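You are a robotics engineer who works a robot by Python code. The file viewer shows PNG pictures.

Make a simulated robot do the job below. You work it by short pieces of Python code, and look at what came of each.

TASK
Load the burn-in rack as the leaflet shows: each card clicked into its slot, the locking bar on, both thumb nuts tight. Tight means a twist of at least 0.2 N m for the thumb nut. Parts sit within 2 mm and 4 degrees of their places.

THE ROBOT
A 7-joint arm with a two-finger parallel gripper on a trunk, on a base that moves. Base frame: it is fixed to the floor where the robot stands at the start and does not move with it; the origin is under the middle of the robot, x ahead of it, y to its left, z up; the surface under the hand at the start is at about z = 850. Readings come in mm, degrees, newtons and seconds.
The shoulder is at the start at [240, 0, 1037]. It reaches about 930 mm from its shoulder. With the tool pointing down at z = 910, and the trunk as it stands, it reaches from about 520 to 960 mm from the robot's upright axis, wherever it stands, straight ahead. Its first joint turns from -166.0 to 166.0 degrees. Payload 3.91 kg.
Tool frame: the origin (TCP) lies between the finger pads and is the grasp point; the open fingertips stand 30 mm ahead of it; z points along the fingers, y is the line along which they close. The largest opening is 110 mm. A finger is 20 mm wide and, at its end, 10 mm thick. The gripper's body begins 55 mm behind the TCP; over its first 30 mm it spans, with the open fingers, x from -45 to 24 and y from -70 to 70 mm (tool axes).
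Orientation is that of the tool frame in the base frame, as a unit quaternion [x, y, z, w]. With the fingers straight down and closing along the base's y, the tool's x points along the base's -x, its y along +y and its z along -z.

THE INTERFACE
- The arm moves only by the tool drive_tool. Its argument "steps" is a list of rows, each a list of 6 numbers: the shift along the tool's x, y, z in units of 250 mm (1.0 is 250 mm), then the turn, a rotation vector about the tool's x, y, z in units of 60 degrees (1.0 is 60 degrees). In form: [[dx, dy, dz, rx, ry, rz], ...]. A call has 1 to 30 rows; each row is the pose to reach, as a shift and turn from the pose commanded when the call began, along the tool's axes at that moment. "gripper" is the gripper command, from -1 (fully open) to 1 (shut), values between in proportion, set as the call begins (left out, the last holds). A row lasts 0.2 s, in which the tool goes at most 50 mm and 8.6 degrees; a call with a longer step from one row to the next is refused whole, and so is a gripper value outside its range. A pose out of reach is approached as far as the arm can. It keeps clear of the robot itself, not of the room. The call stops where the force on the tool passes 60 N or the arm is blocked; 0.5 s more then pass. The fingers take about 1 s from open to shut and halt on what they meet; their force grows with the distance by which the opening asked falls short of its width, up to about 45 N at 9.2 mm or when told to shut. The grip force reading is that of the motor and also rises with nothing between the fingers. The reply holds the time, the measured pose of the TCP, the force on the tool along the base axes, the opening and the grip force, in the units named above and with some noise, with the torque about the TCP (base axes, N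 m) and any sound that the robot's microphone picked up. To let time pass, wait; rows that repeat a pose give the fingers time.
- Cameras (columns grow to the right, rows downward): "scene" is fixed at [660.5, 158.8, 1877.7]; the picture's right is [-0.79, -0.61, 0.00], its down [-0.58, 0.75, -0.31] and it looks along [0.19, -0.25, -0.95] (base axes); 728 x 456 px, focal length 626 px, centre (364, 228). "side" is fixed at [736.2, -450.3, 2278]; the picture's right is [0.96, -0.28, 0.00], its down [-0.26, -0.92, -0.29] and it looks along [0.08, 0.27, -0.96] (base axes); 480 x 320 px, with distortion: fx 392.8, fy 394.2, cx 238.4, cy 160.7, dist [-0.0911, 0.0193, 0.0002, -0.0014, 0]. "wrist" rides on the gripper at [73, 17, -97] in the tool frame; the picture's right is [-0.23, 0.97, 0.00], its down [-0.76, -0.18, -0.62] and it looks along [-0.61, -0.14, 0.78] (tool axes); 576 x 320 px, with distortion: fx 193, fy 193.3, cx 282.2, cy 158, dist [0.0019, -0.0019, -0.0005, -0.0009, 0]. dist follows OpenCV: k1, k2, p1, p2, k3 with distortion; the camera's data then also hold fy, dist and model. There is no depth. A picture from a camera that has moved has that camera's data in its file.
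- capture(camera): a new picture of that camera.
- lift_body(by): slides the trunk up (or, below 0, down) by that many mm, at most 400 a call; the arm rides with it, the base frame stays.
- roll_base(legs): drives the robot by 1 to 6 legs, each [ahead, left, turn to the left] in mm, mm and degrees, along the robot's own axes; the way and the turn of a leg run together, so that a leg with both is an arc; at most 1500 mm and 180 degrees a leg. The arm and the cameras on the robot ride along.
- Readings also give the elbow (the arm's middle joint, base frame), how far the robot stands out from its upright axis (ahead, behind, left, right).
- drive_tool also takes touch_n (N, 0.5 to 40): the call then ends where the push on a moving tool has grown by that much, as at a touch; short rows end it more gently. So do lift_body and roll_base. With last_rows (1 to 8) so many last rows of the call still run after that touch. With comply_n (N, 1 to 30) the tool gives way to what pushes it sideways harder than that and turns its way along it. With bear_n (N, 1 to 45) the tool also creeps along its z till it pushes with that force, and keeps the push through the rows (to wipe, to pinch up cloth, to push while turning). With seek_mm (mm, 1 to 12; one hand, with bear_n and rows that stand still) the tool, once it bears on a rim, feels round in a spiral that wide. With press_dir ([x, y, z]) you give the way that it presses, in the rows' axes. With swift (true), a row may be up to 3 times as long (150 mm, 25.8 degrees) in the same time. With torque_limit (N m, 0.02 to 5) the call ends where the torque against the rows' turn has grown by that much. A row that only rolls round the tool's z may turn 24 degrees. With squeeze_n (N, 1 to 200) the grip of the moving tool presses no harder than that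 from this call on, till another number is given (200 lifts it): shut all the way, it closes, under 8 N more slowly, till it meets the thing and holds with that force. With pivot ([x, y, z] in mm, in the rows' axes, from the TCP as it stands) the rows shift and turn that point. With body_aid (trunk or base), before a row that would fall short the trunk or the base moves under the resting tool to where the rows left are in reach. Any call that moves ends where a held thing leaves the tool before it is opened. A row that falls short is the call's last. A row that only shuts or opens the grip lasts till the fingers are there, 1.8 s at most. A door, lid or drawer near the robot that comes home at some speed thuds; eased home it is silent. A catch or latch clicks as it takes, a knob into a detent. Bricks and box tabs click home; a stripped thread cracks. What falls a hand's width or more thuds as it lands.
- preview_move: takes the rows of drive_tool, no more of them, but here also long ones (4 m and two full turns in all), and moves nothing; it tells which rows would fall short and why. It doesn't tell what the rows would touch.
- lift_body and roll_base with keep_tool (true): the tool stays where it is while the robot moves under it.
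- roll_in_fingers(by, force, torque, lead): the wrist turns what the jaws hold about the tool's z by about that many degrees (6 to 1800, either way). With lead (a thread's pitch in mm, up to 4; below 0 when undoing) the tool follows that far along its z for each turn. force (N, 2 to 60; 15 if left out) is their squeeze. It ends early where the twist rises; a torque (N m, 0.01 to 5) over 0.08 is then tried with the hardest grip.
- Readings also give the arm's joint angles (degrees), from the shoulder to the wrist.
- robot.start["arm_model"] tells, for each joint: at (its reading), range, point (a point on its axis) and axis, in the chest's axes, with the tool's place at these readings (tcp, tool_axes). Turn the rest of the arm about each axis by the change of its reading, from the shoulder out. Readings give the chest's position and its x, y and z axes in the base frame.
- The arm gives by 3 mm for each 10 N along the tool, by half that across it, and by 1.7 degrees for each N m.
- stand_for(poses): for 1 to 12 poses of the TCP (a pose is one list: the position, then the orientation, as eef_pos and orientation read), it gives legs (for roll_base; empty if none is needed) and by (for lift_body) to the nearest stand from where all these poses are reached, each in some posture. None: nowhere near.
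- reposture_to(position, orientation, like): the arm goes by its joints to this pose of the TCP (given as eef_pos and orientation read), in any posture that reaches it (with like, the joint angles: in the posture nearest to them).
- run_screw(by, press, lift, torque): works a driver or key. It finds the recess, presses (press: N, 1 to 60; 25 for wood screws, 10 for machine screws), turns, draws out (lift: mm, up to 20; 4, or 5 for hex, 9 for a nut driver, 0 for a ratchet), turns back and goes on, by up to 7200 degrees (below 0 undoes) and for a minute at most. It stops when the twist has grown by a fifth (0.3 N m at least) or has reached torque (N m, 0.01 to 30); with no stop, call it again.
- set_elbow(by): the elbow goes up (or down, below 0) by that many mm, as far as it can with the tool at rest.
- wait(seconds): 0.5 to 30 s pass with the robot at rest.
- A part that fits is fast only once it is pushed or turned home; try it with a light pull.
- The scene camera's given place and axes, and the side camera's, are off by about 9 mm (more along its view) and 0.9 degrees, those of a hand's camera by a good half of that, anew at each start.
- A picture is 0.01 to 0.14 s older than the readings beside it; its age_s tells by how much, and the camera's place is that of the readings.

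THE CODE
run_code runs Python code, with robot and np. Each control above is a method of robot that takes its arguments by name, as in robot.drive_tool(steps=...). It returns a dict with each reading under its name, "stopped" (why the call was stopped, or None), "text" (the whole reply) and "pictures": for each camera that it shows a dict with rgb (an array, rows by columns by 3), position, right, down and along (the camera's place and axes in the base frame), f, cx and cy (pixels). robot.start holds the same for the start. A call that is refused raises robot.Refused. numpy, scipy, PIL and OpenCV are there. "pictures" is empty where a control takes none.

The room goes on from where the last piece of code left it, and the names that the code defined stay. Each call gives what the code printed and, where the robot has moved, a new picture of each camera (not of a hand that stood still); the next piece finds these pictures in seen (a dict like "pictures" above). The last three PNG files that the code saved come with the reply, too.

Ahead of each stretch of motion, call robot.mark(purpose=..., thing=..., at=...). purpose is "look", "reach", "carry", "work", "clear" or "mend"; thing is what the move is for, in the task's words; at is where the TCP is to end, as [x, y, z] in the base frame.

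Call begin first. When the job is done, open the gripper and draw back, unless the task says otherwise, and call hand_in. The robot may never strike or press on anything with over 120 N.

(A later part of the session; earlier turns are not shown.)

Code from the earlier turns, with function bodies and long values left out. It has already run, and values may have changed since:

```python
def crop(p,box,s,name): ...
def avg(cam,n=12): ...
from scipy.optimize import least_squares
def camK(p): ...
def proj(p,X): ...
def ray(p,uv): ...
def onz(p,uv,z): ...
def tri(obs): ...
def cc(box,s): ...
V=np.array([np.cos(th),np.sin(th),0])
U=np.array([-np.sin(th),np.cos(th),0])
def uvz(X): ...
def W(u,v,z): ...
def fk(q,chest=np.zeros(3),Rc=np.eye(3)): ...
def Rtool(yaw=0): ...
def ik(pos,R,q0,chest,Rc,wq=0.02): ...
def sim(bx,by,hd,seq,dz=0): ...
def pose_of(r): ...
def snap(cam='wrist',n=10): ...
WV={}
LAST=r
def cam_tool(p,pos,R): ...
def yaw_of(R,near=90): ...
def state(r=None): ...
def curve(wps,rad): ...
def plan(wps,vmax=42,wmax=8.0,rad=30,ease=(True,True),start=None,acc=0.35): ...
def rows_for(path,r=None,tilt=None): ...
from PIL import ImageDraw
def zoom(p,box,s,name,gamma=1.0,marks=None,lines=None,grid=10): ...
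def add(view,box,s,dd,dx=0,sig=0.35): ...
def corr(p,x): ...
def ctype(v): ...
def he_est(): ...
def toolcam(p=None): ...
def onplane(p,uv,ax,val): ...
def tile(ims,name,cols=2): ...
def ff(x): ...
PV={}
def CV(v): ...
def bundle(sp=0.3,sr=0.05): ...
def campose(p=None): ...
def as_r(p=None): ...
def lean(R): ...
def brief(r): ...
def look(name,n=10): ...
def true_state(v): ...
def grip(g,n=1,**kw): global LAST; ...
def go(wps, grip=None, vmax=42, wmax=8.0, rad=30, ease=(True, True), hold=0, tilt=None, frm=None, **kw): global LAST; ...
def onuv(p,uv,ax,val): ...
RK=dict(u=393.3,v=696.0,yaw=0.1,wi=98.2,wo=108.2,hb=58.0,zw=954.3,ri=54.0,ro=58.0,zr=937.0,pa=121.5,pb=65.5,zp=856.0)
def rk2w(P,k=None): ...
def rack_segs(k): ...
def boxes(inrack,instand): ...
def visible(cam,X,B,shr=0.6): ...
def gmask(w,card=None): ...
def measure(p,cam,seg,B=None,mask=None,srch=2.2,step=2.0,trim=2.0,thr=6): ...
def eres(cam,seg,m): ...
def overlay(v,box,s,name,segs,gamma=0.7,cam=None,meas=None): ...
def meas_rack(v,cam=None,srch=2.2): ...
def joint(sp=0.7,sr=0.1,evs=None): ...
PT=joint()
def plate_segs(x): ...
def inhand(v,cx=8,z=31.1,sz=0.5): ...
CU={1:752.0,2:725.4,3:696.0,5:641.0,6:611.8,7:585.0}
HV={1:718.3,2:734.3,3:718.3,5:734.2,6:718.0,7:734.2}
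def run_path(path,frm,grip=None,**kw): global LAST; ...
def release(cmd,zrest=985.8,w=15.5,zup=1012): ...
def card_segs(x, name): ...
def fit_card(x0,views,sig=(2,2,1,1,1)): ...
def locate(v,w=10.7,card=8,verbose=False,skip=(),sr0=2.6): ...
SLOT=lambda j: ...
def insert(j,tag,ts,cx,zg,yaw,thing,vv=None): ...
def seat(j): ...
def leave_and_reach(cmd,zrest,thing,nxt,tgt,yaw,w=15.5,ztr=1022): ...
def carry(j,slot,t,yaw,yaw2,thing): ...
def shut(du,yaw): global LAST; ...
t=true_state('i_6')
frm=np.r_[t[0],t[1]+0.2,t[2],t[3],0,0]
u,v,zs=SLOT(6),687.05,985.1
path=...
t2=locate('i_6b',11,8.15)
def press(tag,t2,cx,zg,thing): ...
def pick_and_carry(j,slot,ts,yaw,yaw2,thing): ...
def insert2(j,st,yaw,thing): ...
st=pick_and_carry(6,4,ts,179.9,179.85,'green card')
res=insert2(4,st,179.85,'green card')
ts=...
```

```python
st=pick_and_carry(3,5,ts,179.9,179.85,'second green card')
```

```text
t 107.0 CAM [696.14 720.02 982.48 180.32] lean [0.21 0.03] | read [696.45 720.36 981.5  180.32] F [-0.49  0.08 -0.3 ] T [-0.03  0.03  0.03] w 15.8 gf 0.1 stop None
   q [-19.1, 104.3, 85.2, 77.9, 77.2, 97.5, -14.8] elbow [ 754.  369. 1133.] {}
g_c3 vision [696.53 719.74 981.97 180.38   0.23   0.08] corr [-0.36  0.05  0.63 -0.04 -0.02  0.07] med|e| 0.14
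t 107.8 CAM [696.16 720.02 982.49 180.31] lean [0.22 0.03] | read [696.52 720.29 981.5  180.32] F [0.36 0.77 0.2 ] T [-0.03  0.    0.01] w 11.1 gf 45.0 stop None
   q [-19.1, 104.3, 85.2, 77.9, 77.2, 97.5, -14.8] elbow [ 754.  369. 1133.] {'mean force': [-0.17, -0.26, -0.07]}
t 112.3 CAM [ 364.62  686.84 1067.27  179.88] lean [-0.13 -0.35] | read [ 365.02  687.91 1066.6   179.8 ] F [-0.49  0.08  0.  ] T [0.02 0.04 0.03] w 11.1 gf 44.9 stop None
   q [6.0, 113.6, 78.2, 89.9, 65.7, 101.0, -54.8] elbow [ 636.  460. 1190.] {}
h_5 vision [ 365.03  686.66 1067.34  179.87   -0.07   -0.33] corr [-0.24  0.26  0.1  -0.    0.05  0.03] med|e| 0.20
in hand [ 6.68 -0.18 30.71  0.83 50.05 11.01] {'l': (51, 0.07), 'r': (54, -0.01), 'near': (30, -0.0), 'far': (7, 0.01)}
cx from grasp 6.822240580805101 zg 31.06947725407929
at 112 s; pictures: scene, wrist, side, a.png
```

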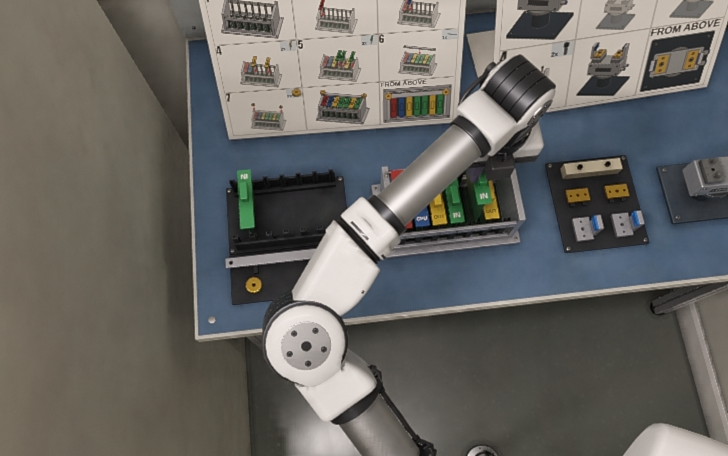

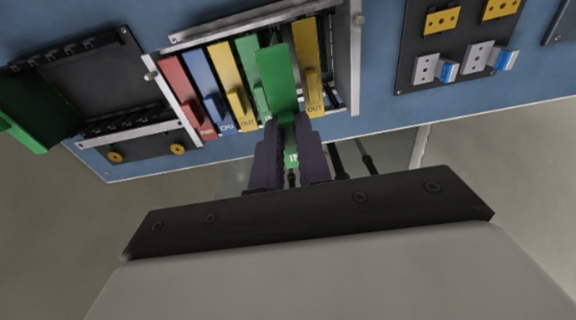

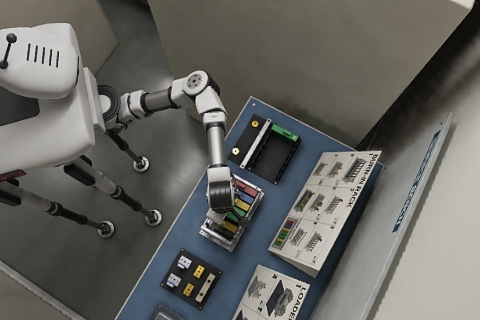

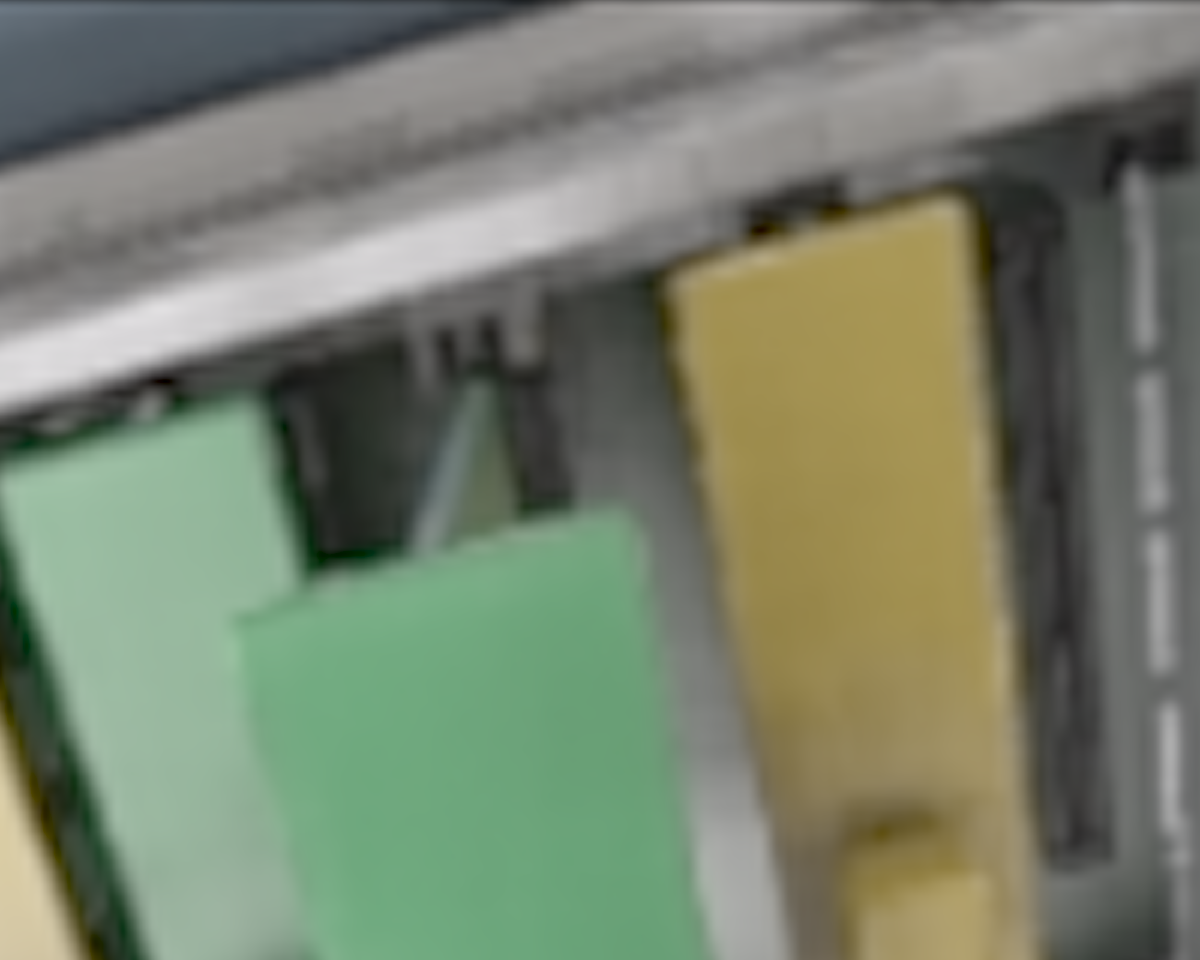

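```python
t=st[0].copy(); t[4:]*=0.8
res=insert2(5,(t,st[1],st[2]),180.25,'second green card')
if res is not None and LAST.get('heard')=='snap':
    leave_and_reach(res[0],res[1][2],'second green card','third green card',(CU[2]-0.3,HV[2]),179.9); seat(5)
    look('a2'); ts=locate('a2',15.5,None,True)
```

```text
t 116.6 CAM [365.42 689.03 992.59 179.8 ] lean [-0.14  0.18] | read [365.6  689.03 992.2  179.81] F [-0.14  0.43 -0.1 ] T [-0.06  0.02 -0.02] w 11.1 gf 45.1 stop stopped in row 19: the force on the tool changed by as much as was asked; the commanded pose now lies on the row's line, as far along as the tool got
   q [4.5, 108.6, 83.3, 96.5, 70.9, 94.0, -56.9] elbow [ 648.  466. 1159.] {'stopped in row 19': "the force on the tool changed by as much as was asked; the commanded pose now lies on the row's line, as far along as the tool got"}
i_5 vision [365.73 688.37 991.67 179.88  -0.12   0.22] corr [-0.21  0.07  1.17 -0.04 -0.03  0.08] med|e| 0.26
t 118.6 CAM [366.87 688.07 986.32 179.74] lean [-0.11  0.4 ] | read [365.11 689.39 986.5  179.95] F [-0.21 -0.21 24.5 ] T [0.09 0.04 0.03] w 11.1 gf 44.5 stop None
   q [4.6, 108.2, 83.9, 96.8, 71.4, 93.4, -57.0] elbow [ 648.  468. 1157.] {'heard': 'snap'}
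p_5 vision [365.52 688.62 985.89 179.86  -0.07   0.46] corr [ 1.14 -0.81 -0.19 -0.05 -0.03  0.13] med|e| 0.32
in hand [ 6.7  -0.03 30.76  0.32 50.03 10.89] {'l': (52, 0.03), 'r': (54, -0.01), 'near': (31, 0.02), 'far': (7, 0.0)}
plate top 955.1361122594229 heard snap
t 120.0 CAM [ 366.1   689.3  1004.05  179.91] lean [-0.12 -0.17] | read [ 364.67  688.55 1004.8   179.8 ] F [-0.21 -0.21  0.5 ] T [-0.01  0.01 -0.01] w 15.9 gf 0.1 stop None
   q [4.8, 109.5, 82.6, 95.3, 69.7, 95.1, -56.4] elbow [ 644.  467. 1163.] {}
t 123.6 CAM [ 725.88  733.01 1005.68  180.24] lean [0.06 0.31] | read [ 725.22  733.28 1005.1   180.32] F [ 0.49 -0.22 -0.4 ] T [-0.   -0.01 -0.01] w 15.9 gf 0.0 stop None
   q [-16.9, 105.1, 84.2, 69.1, 78.0, 100.2, -8.7] elbow [ 744.  380. 1137.] {}
a2 vision [ 726.31  732.1  1005.18  180.3     0.1     0.36] corr [-0.21  0.53  1.01 -0.03 -0.    0.08] med|e| 0.39
{'Lwi': -0.37, 'Lwo': 0.11, 'LwF': 0.53, 'Rwo': 0.48, 'RwB': -0.41, 'Fpl': 0.53, 's2l': 0.12, 's2r': -0.26, 's2B': -0.15, 's2F': -0.16, 'r1l': 0.63, 'r1F': -0.62}
at 124 s; pictures: scene, wrist, side
```

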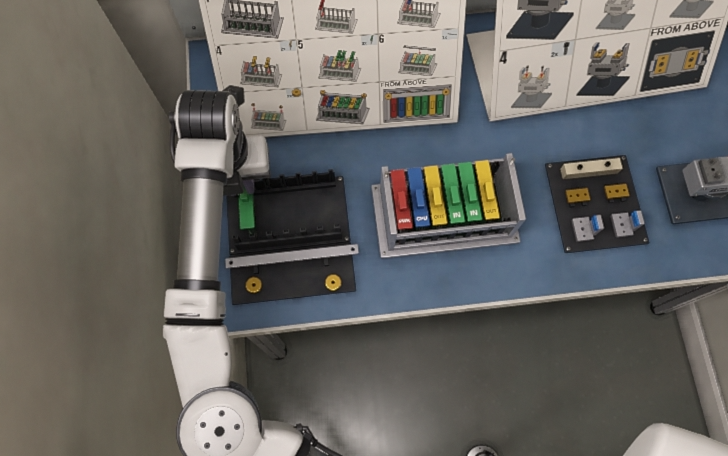

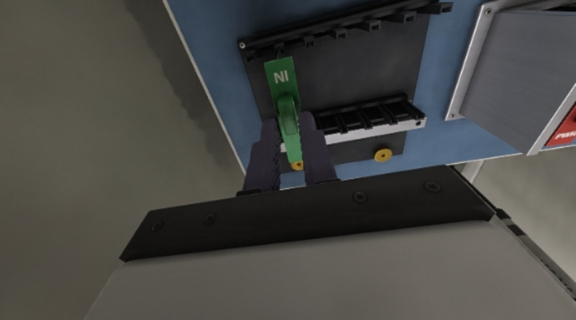

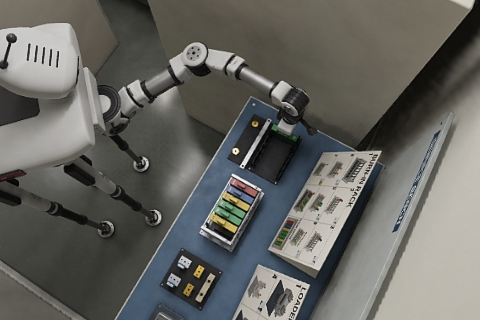

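```python
t=ts.copy(); t[4:]*=0.6; t[1]+=0.4
st=pick_and_carry(2,7,t,179.9,-0.15,'third green card')
```

```text
t 125.3 CAM [724.43 735.66 982.92 179.67] lean [ 0.17 -0.24] | read [723.84 736.12 983.7  179.8 ] F [ 0.64 -0.08  0.6 ] T [ 0.02  0.01 -0.01] w 15.9 gf 0.0 stop None
   q [-16.6, 103.6, 85.5, 69.9, 78.9, 98.9, -8.7] elbow [ 745.  381. 1126.] {}
g_c2 vision [724.79 734.85 983.75 179.84   0.2   -0.19] corr [-0.32  1.3  -0.09 -0.04 -0.07  0.15] med|e| 0.26
t 126.1 CAM [724.42 735.54 982.81 179.68] lean [ 0.17 -0.23] | read [723.83 735.98 983.6  179.8 ] F [ 0.77 -0.64  0.  ] T [ 0.03 -0.    0.01] w 10.7 gf 44.7 stop None
   q [-16.7, 103.5, 85.4, 69.9, 78.9, 98.9, -8.7] elbow [ 745.  381. 1126.] {'mean force': [-0.26, -0.08, -0.14]}
t 127.8 CAM [ 726.41  736.86 1098.44  179.84] lean [-0.29  0.27] | read [ 725.1   735.69 1097.7   179.81] F [ 0.   0.  -0.6] T [ 0.01 -0.01 -0.01] w 10.7 gf 44.8 stop None
   q [-11.6, 112.2, 81.8, 56.5, 74.9, 108.2, -3.1] elbow [ 710.  395. 1181.] {}
t 133.2 CAM [ 308.2   683.8  1066.5    -0.46] lean [ 0.07 -0.19] | read [ 308.57  685.81 1066.7    -0.45] F [ 0.92  0.49 -0.1 ] T [0.01 0.04 0.01] w 10.7 gf 45.6 stop None
   q [15.1, 107.7, 73.7, 87.8, 72.1, 106.4, 118.2] elbow [ 598.  497. 1161.] {}
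h_7 vision [ 308.2   686.01 1066.12   -0.47    0.02   -0.18] corr [0.6  1.4  1.62 0.02 0.04 0.02] med|e| 0.19
in hand [-8.21  0.36 33.11 -0.1  49.94 11.03] {'l': (45, -0.01), 'r': (32, 0.01), 'near': (28, 0.05), 'far': (6, 0.02)}
cx from grasp -8.380667195924502 zg 32.8535872015118
at 133 s; pictures: scene, wrist, side, a.png
```

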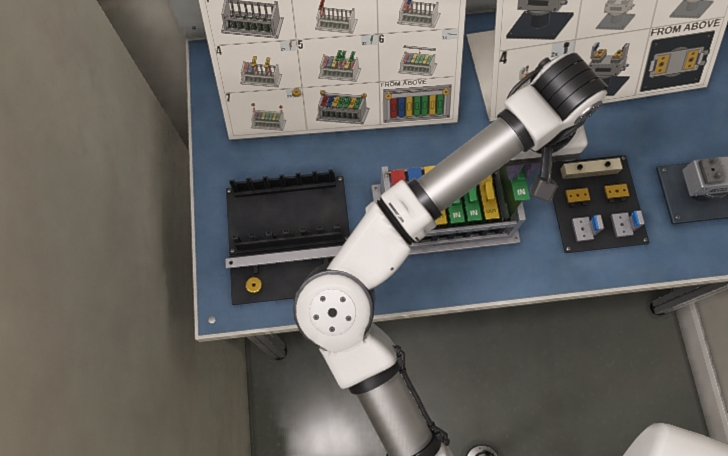

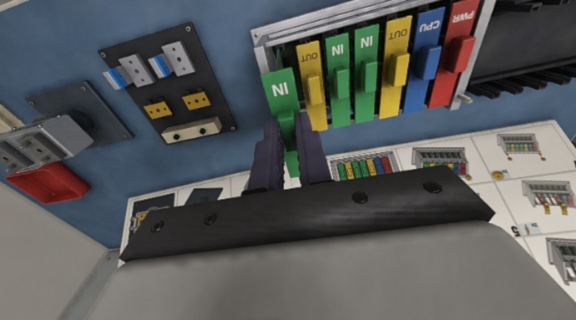

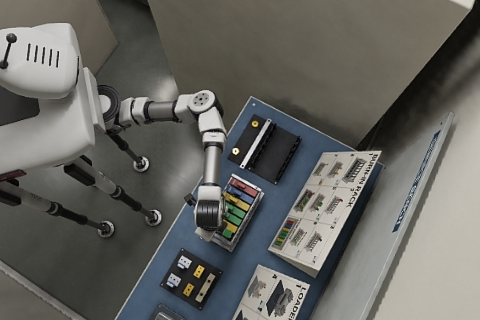

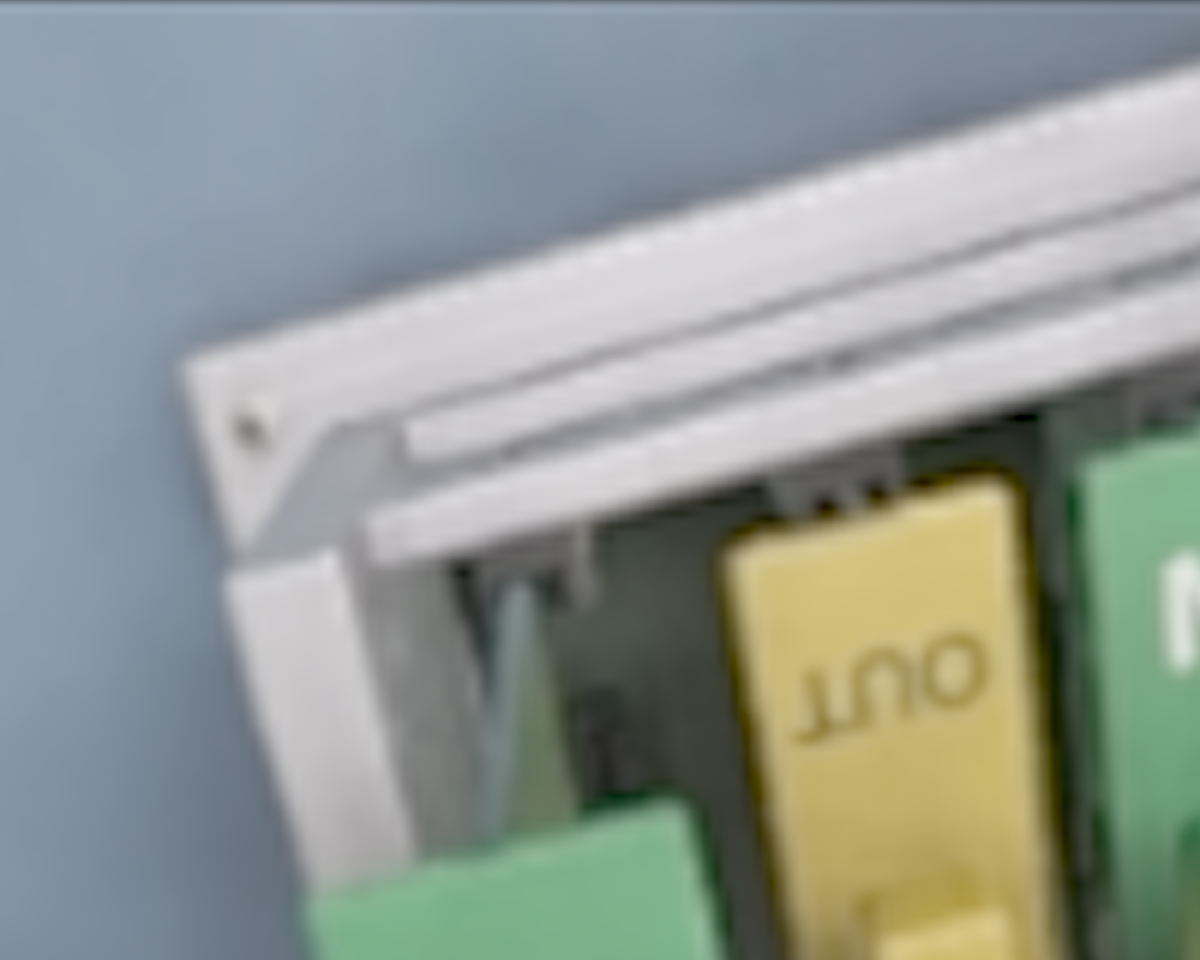

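```python
t=st[0].copy(); t[1]-=0.2; t[0]+=0.2
res=insert2(7,(t,st[1],33.0),-0.2,'third green card')
WV['scene3']=snap('scene',16)
zoom(WV['scene3'],(215,225,365,310),10,'a.png',0.6)
zoom(WV['a2'],(260,100,440,180),9,'b.png',0.6)
zoom(WV['h_4'],(70,85,230,185),10,'c.png',0.6)
```

```text
t 137.3 CAM [307.72 686.13 992.     0.11] lean [-0.03  0.03] | read [310.13 686.36 993.1    0.06] F [ 0.21  0.21 -0.8 ] T [-0.07 -0.11  0.  ] w 10.7 gf 45.3 stop stopped in row 18: the force on the tool changed by as much as was asked; the commanded pose now lies on the row's line, as far along as the tool got
   q [13.2, 102.3, 78.2, 93.9, 76.7, 100.6, 116.1] elbow [ 609.  500. 1123.] {'stopped in row 18': "the force on the tool changed by as much as was asked; the commanded pose now lies on the row's line, as far along as the tool got"}
i_7 vision [309.05 687.36 993.38   0.08  -0.11  -0.05] corr [ 1.78  1.7  -0.52 -0.06  0.09  0.04] med|e| 0.20
t 139.4 CAM [309.55 685.97 988.77   0.08] lean [-0.09  0.53] | read [309.48 684.74 987.6    0.06] F [-0.75  2.62 21.3 ] T [-0.01  0.    0.02] w 10.7 gf 45.4 stop None
   q [12.8, 101.8, 78.6, 94.7, 77.4, 99.8, 115.9] elbow [ 614.  500. 1122.] {'heard': 'snap'}
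p_7 vision [309.24 686.4  988.02   0.05  -0.19   0.39] corr [ 0.08  0.15  0.89 -0.11  0.12  0.06] med|e| 0.19
in hand [-8.66  0.2  33.72  0.13 49.99 10.94] {'l': (44, 0.01), 'r': (32, -0.01), 'near': (28, -0.01), 'far': (6, -0.0)}
plate top 954.2925285975723 heard snap
at 139 s; pictures: scene, wrist, side, a.png, b.png, c.png
```

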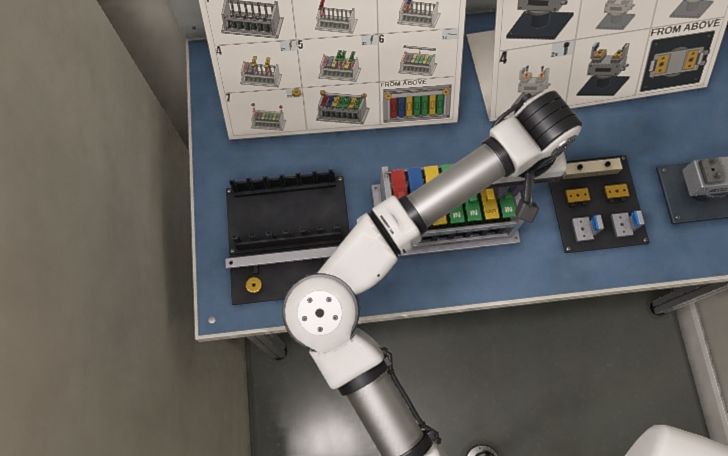

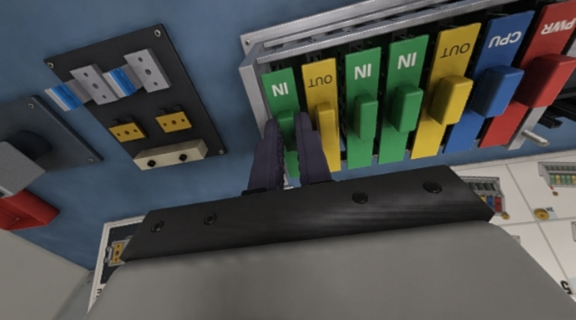

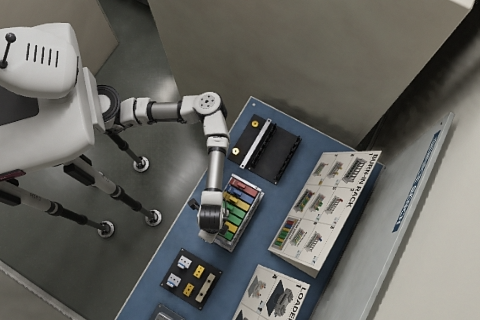

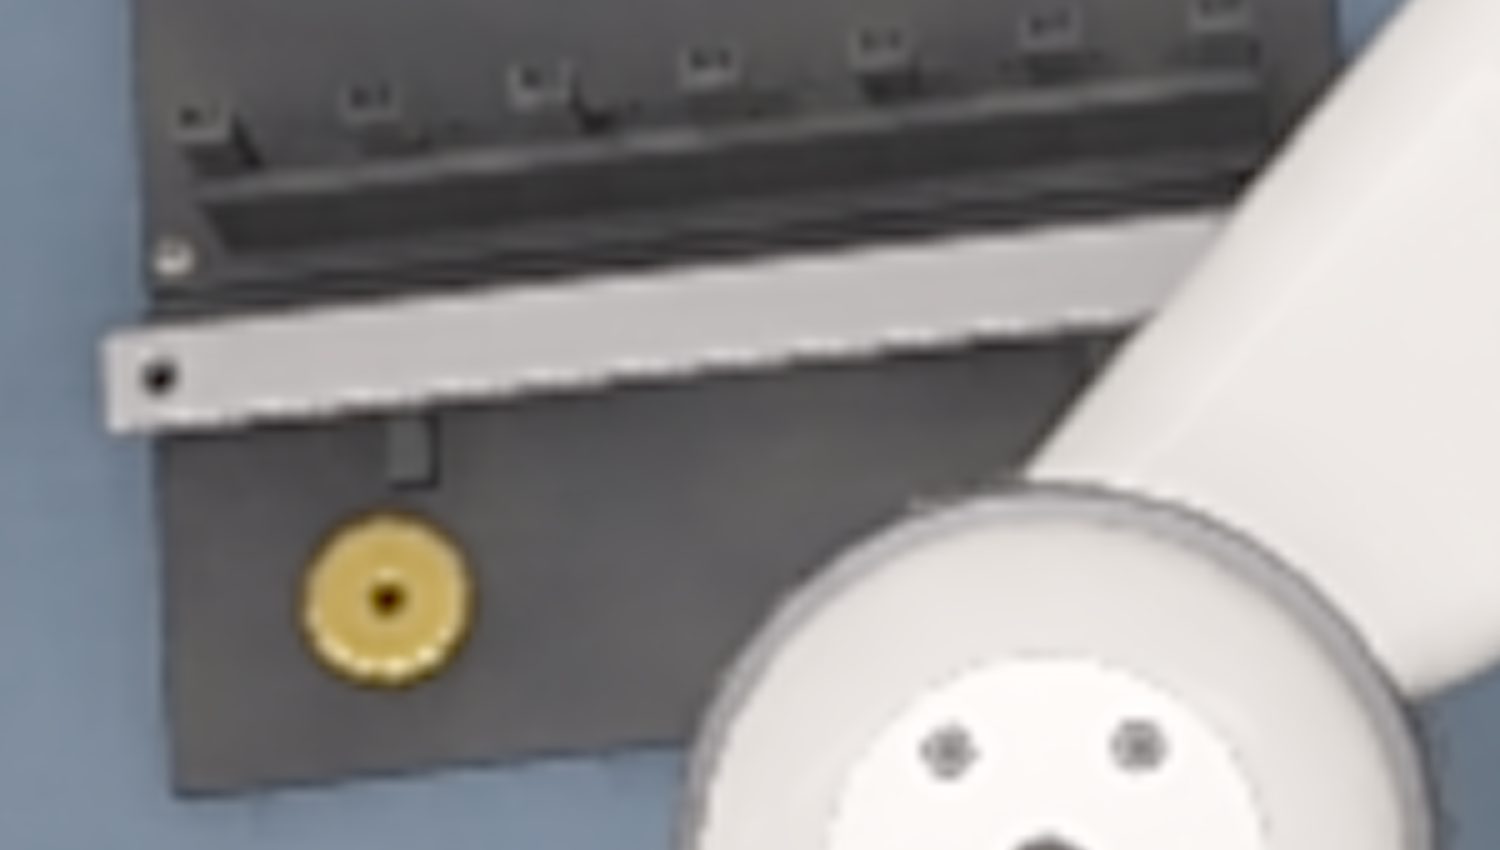

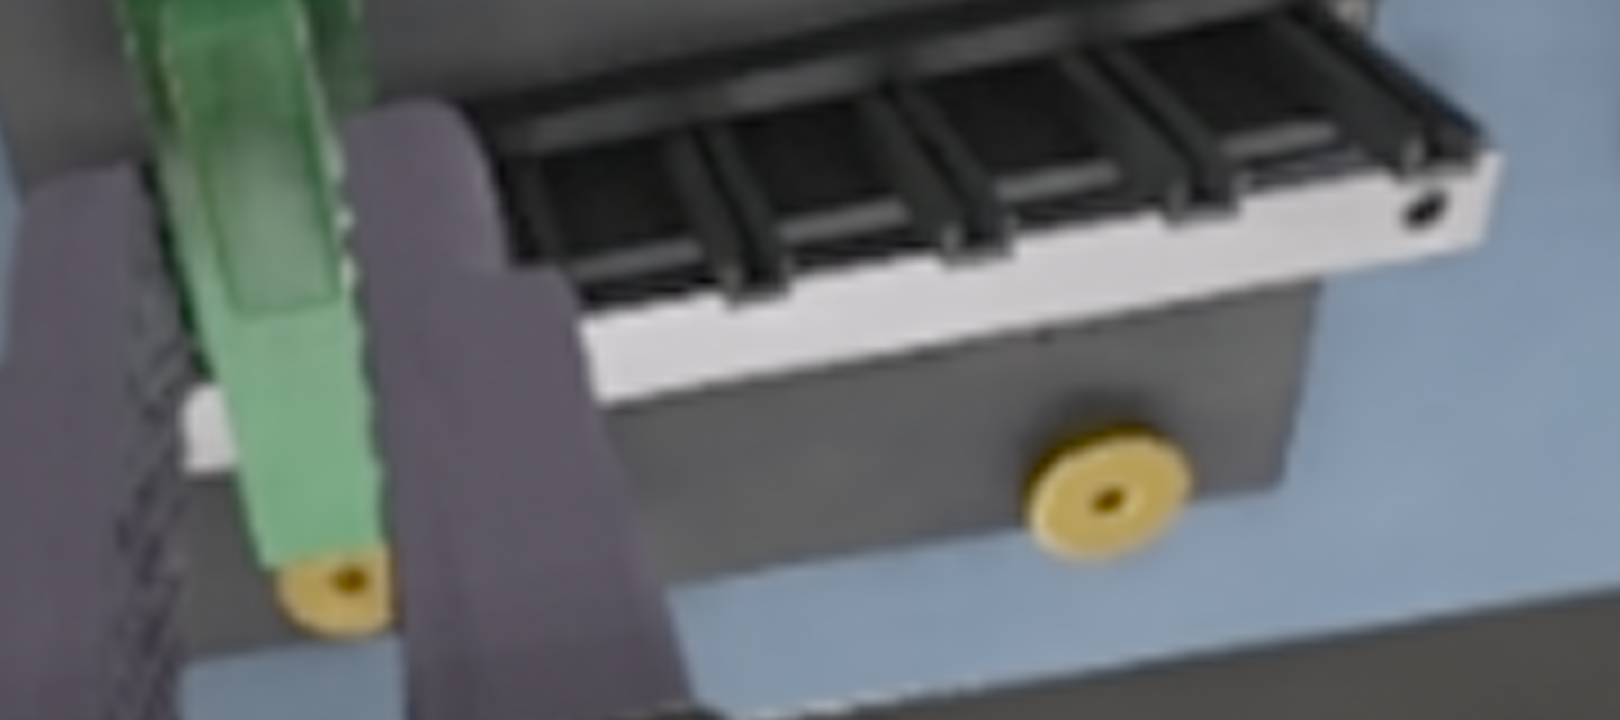

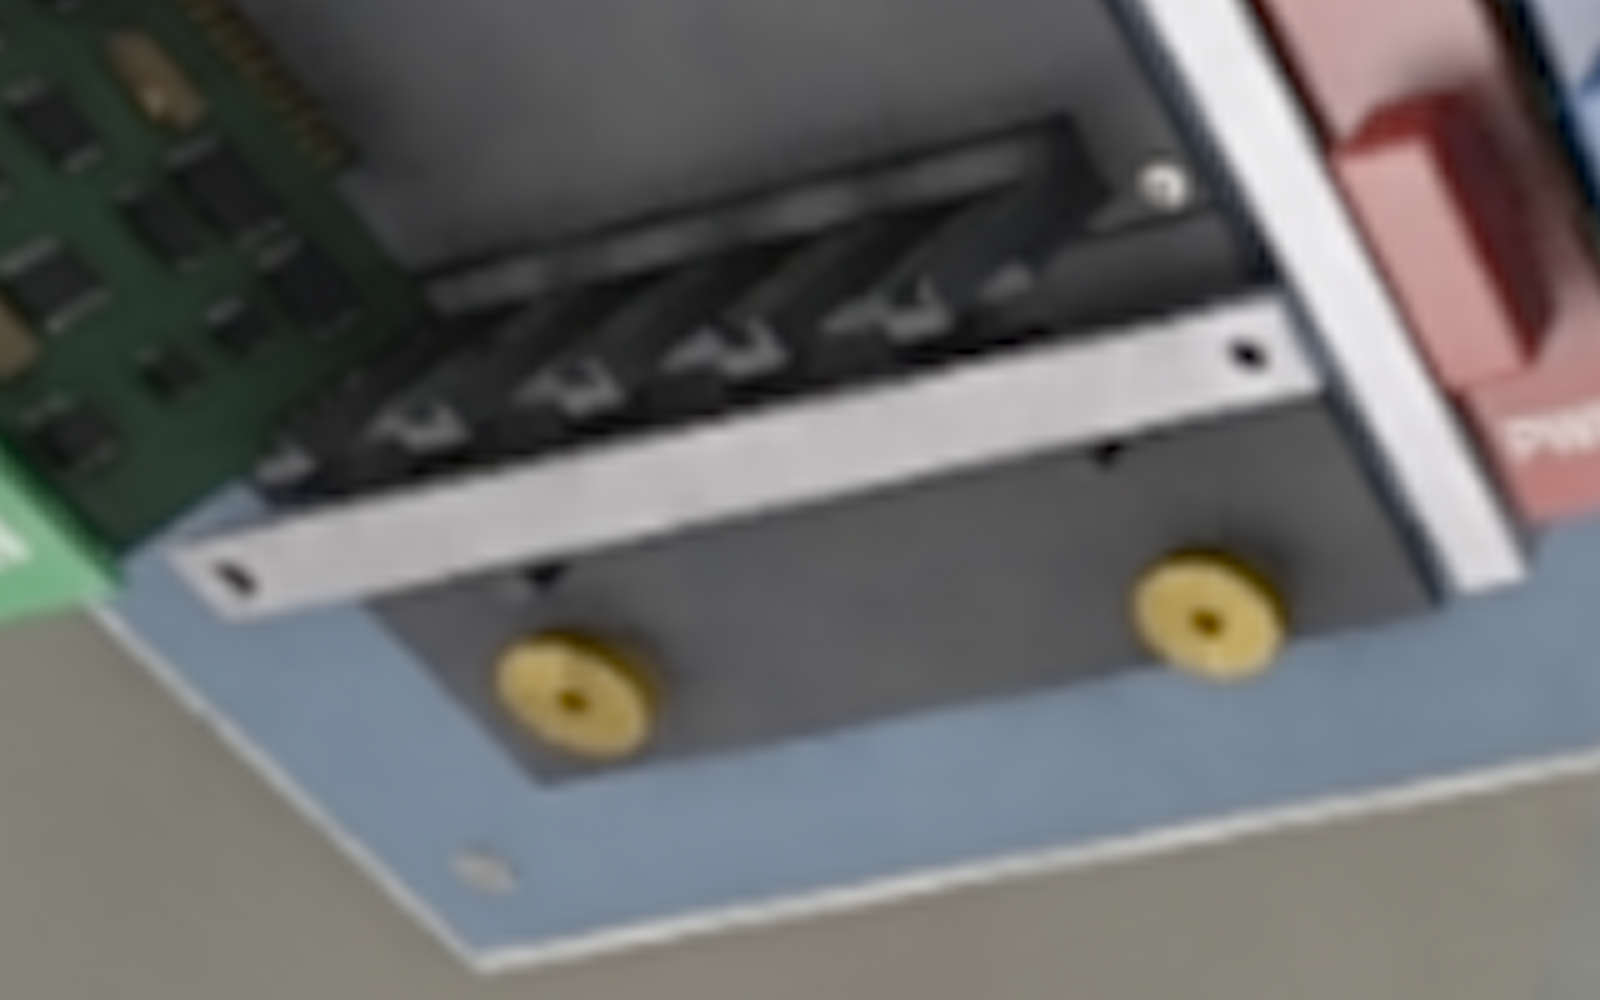

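```python
def patches(items,name,half=11,s=12,cols=6,gamma=0.75,extra=None):
    ims=[];boxes_=[]
    for v,X in items:
        cam=CV(v); q=proj(cam,X); c0=q[0]; box=(int(c0[0])-half,int(c0[1])-half,int(c0[0])+half,int(c0[1])+half)
        im=zoom(WV[v],box,s,None,gamma,marks=q,lines=[proj(cam,L) for L in extra(X[0])] if extra else None); ImageDraw.Draw(im).text((3,3),v,fill=(255,255,0)); ims.append(im); boxes_.append(box)
    tile(ims,name,cols); return boxes_
def circ(c_,r,n=24): t=np.linspace(0,2*np.pi,n+1); return c_+np.outer(np.cos(t),U)*r+np.outer(np.sin(t),V)*r
sL=rk2w([(103,40,971),(103,40,955.1)]); sR=rk2w([(-103,40,971),(-103,40,955.1)])
itL=[(v,sL) for v in('v2','v3','v4','l1','i1','p1','a7','g7','h2','i2','a5','h_3','i_3','h_6','a6','h_4','h_5','h_7')]
itR=[(v,sR) for v in('h_3','h_6','i_6','i_6b','p_6','h_4','i_4','h_5','i_5','h2','i2','scene')]
for v in WV:
    if ctype(v)=='wrist' and v not in PV: print('no pose',v)
patches(itL,'a.png'); patches(itR,'b.png')
```

```text
no pose g1c
no pose l7
at 139 s; pictures: a.png, b.png
```

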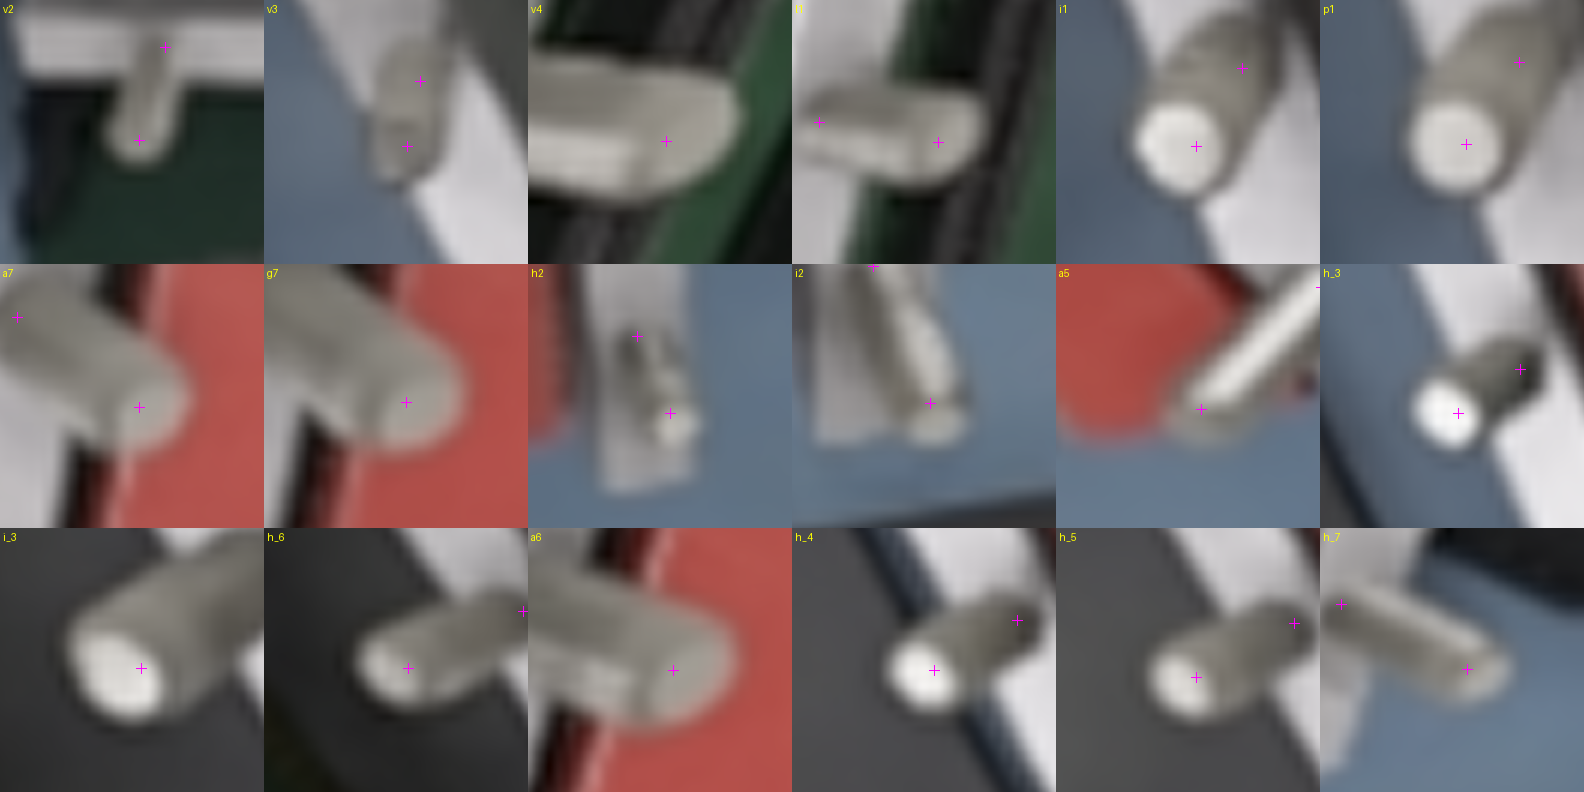

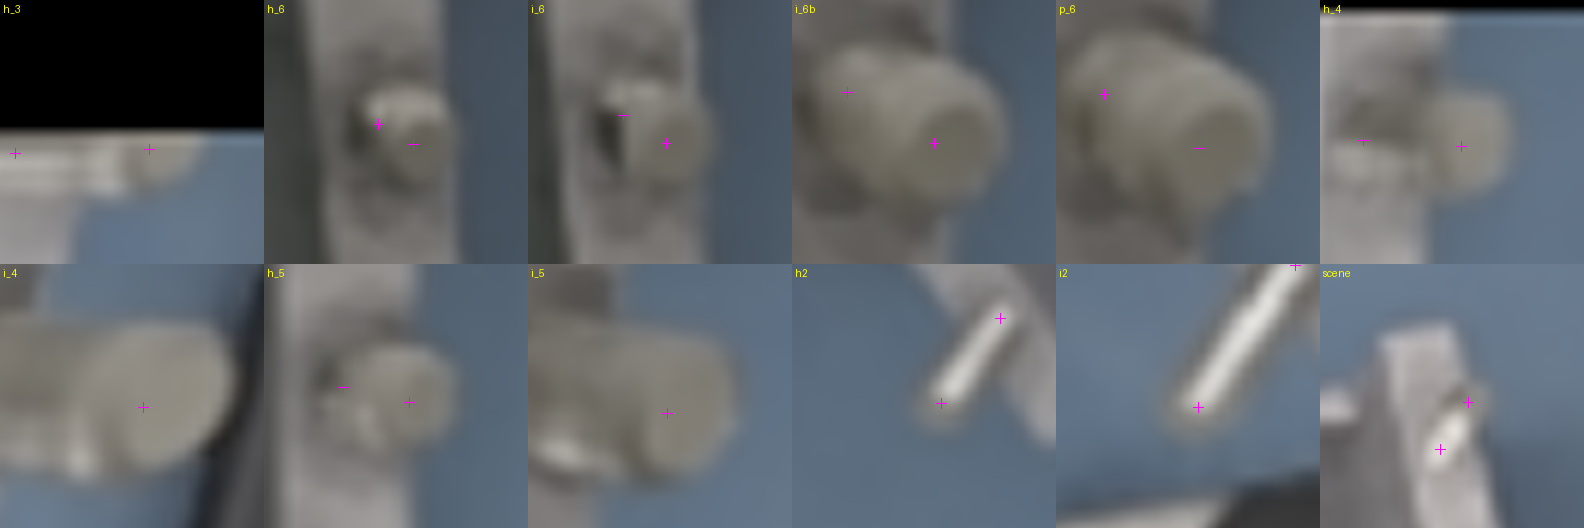

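```python
def tri_patch(items,picks,half=11,s=12):
    ob=[]
    for v,X in items:
        if v in picks:
            c0=proj(CV(v),X)[0]; ob.append((CV(v),cc((int(c0[0])-half,int(c0[1])-half),s)(*picks[v])))
    X0,e=tri(ob); s_=least_squares(lambda X:np.concatenate([proj(c_,X)[0]-uv for c_,uv in ob]),X0,loss='soft_l1',f_scale=0.4)
    print(uvz(s_.x),'res',s_.fun.round(1)); return s_.x
STL=tri_patch(itL,dict(v2=(136,140),v4=(160,130),l1=(155,136),i1=(122,145),p1=(135,144),a7=(146,144),g7=(158,138),h2=(148,160),i2=(144,160),h_3=(127,148),i_3=(116,146),h_6=(127,142),a6=(163,142),h_4=(129,147),h_5=(126,154),h_7=(160,148)))
STR=tri_patch(itR,dict(h_6=(154,147),i_6=(147,143),i_6b=(162,140),p_6=(160,147),h_4=(154,140),i_4=(172,132),h_5=(159,134),i_5=(160,144),h2=(148,146),i2=(140,151)))
bL=np.array([PT['barL']]); bR=np.array([PT['barR']])
ibL=[(v,bL) for v in('scene','side','h_4','h_5','a3','g_c3','a1','h1','a6')]
ibR=[(v,bR) for v in('scene','side','v3','h1','i1','h2','i2','a5','h_3','h_4','a6','a3','a2','g_c2','g_c3')]
patches(ibL+ibR,'a.png',extra=lambda c_:[circ(c_,3.3)])
inL=[(v,np.array([PT['nutL']])) for v in('scene','side','h1','h_3','h_4','h_5','l7','a7','g7') if v!='l7']
inR=[(v,np.array([PT['nutR']])) for v in('scene','side','v3','v4','l1','h1','i1','a1','a3','a2')]
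patches(inL+inR,'b.png',half=13,s=10,extra=lambda c_:[circ(c_,14)])
```

```text
[496.4  736.12 972.37] res [-0.2  0.8  0.2  0.6  0.1  0.2  0.5  0.  -0.2 -0.   0.2  0.1 -0.3  0.4  0.  -0.   0.3 -0.3  0.  -0.1  0.2 -0.3  0.1 -0.2 -0.2 -0.1 -0.  -0.5 -0.1 -0.4  0.
  0.4]
[289.7  735.27 971.82] res [ 0.3 -0.5  0.1 -0.3 -0.3 -0.  -0.  -0.3  0.1  0.1 -0.2  0.4 -0.2  0.   0.   0.  -0.4  0.1 -0.5  0.2]
at 139 s; pictures: a.png, b.png
```

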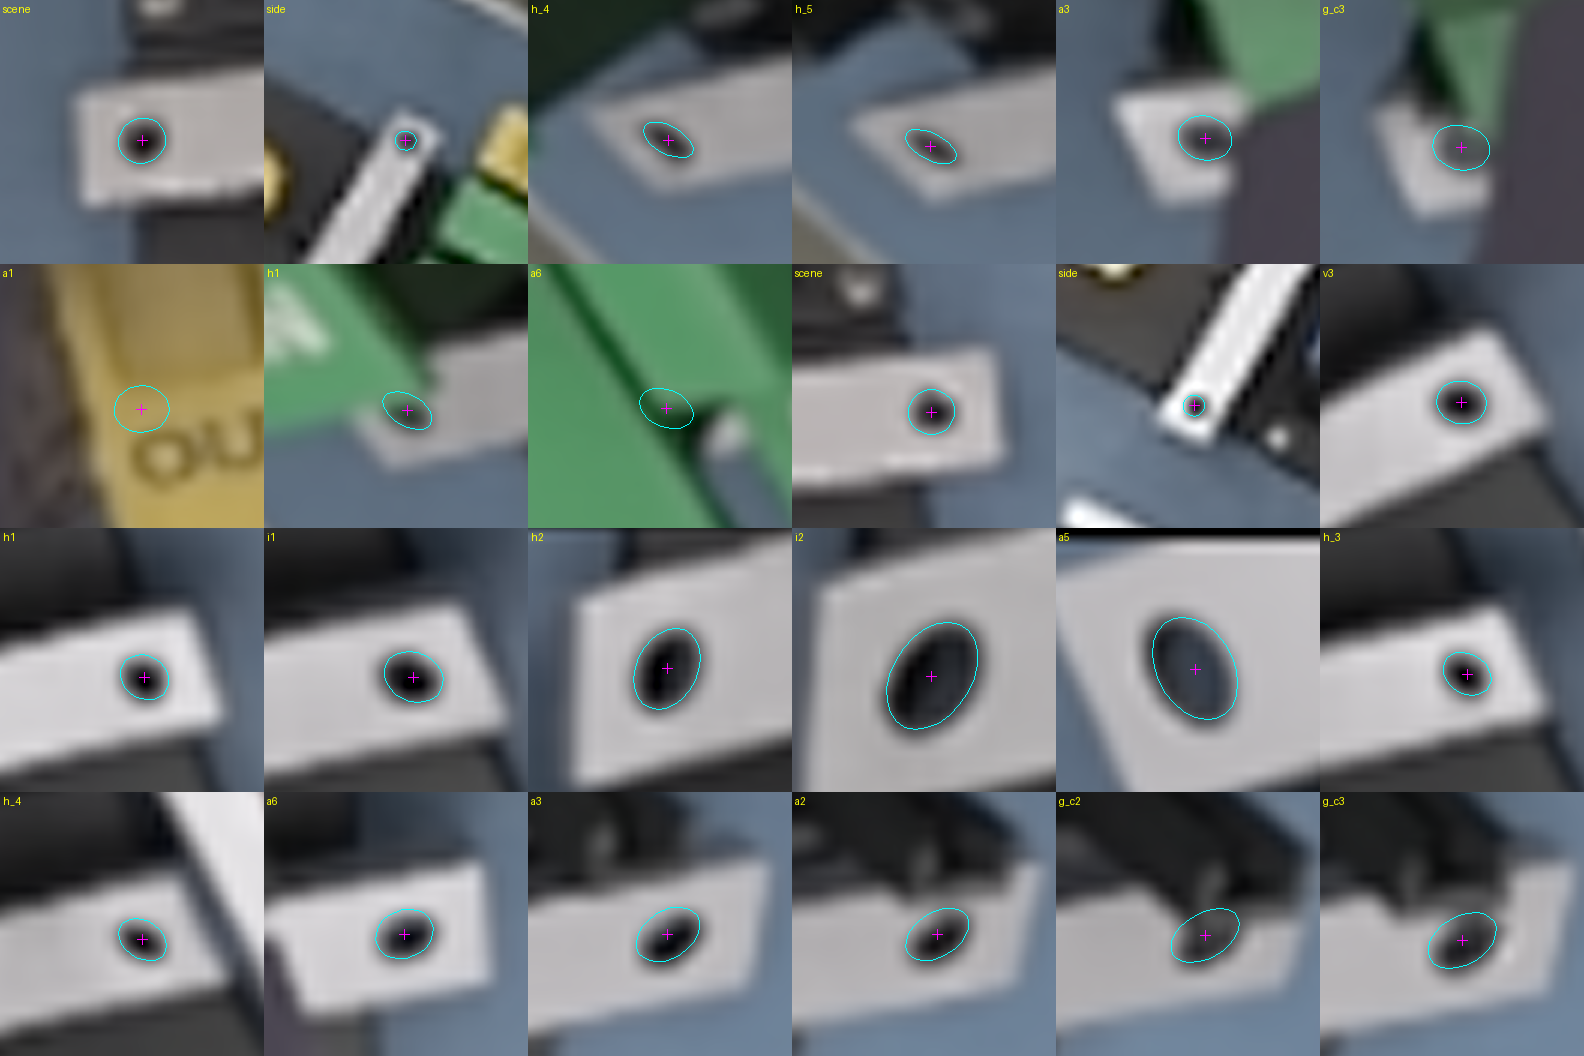

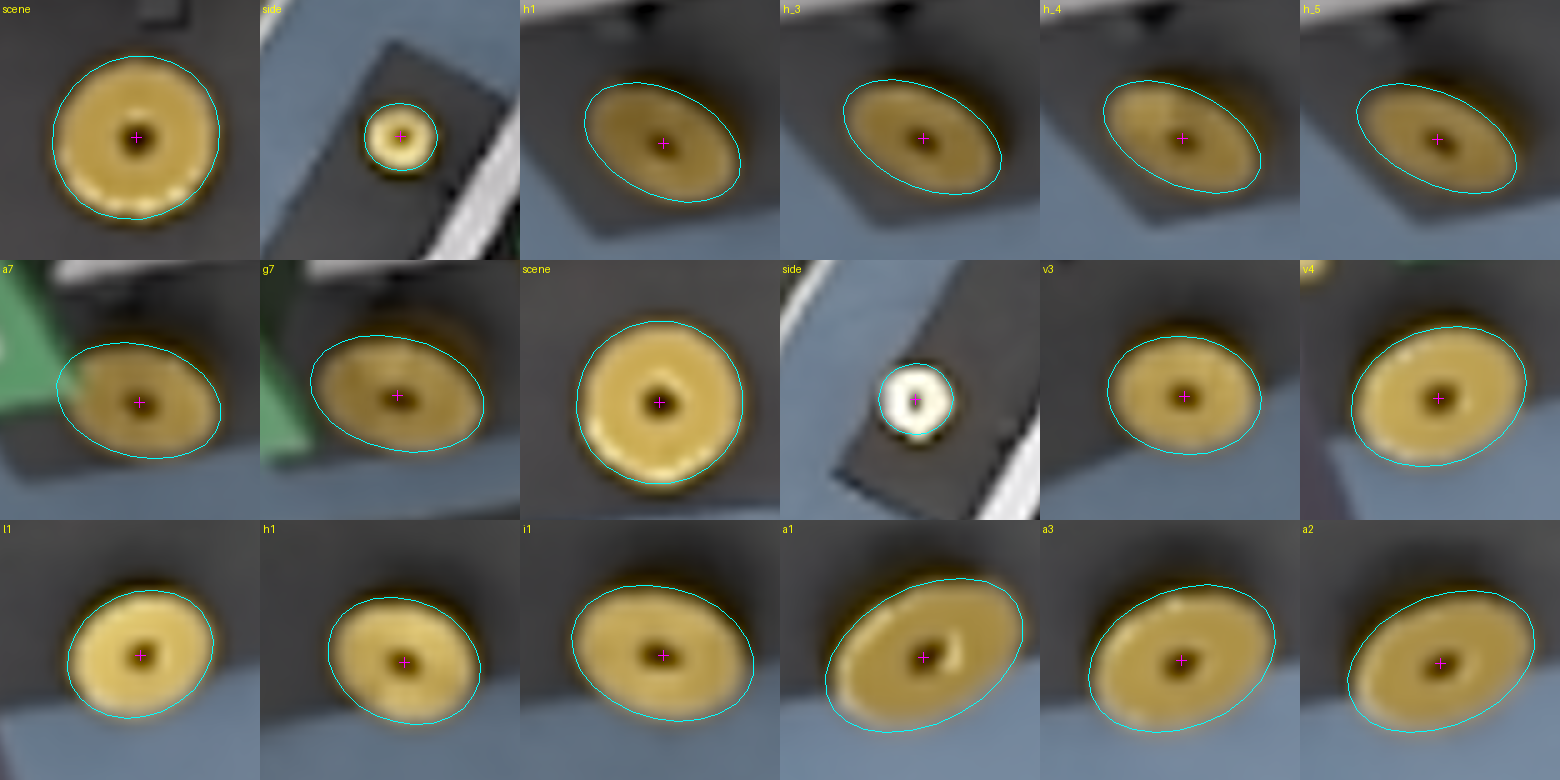

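```python
fs=cc((215,225),10); fa=cc((260,100),9); fh=cc((70,85),10); f2=cc((100,0),5)
sc=CV('scene3')
for nm,ob in {'rail top front R':[(sc,fs(1262,88)),(CV('a2'),fa(1337,136)),(CV('h_4'),fh(1032,285)),(CV('h2'),f2(1380,160))],
 'guide7 top front mid':[(sc,fs(1222,30)),(CV('a2'),fa(1445,166)),(CV('h_4'),fh(922,332)),(CV('h2'),f2(1485,188))]}.items():
    X,e=tri(ob); print(nm,uvz(X),e)
print('rail foot',onuv(sc,fs(700,205),2,855),'plate edge',onuv(sc,fs(700,240),2,854),'cradle',[onuv(sc,fs(*q),2,866) for q in[(388,485),(436,485)]])
def bar_segs(x):  # u,v,z,yaw,half length,half width
    t=np.radians(x[3]); P=lambda a,b_:W(x[0]+a*np.cos(t)+b_*np.sin(t),x[1]-a*np.sin(t)+b_*np.cos(t),x[2]); L,w=x[4],x[5]
    return {'bF':np.array([P(-L,-w),P(L,-w)]),'bB':np.array([P(-L,w),P(L,w)]),'bL':np.array([P(L,-w),P(L,w)]),'bR':np.array([P(-L,-w),P(-L,w)])}
BAR=np.array([665.55,644.5,873.1,-0.22,112,8.])
overlay('h_4',(70,85,230,185),10,'a.png',bar_segs(BAR),0.45)
overlay('a5',(160,0,320,60),10,'b.png',bar_segs(BAR),0.45)
overlay('h2',(345,0,505,70),10,'c.png',bar_segs(BAR),0.45)
```

```text
rail top front R [578.74 667.52 882.74] [3.1, 4.6, 4.5, 8.1]
guide7 top front mid [584.42 673.22 909.48] [0.1, 1.2, 1.0, 0.6]
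rail foot [677.39 669.84 855.  ] plate edge [677.99 663.86 854.  ] cradle [array([732.64, 623.66, 866.  ]), array([724.61, 622.7 , 866.  ])]
at 139 s; pictures: a.png, b.png, c.png
```

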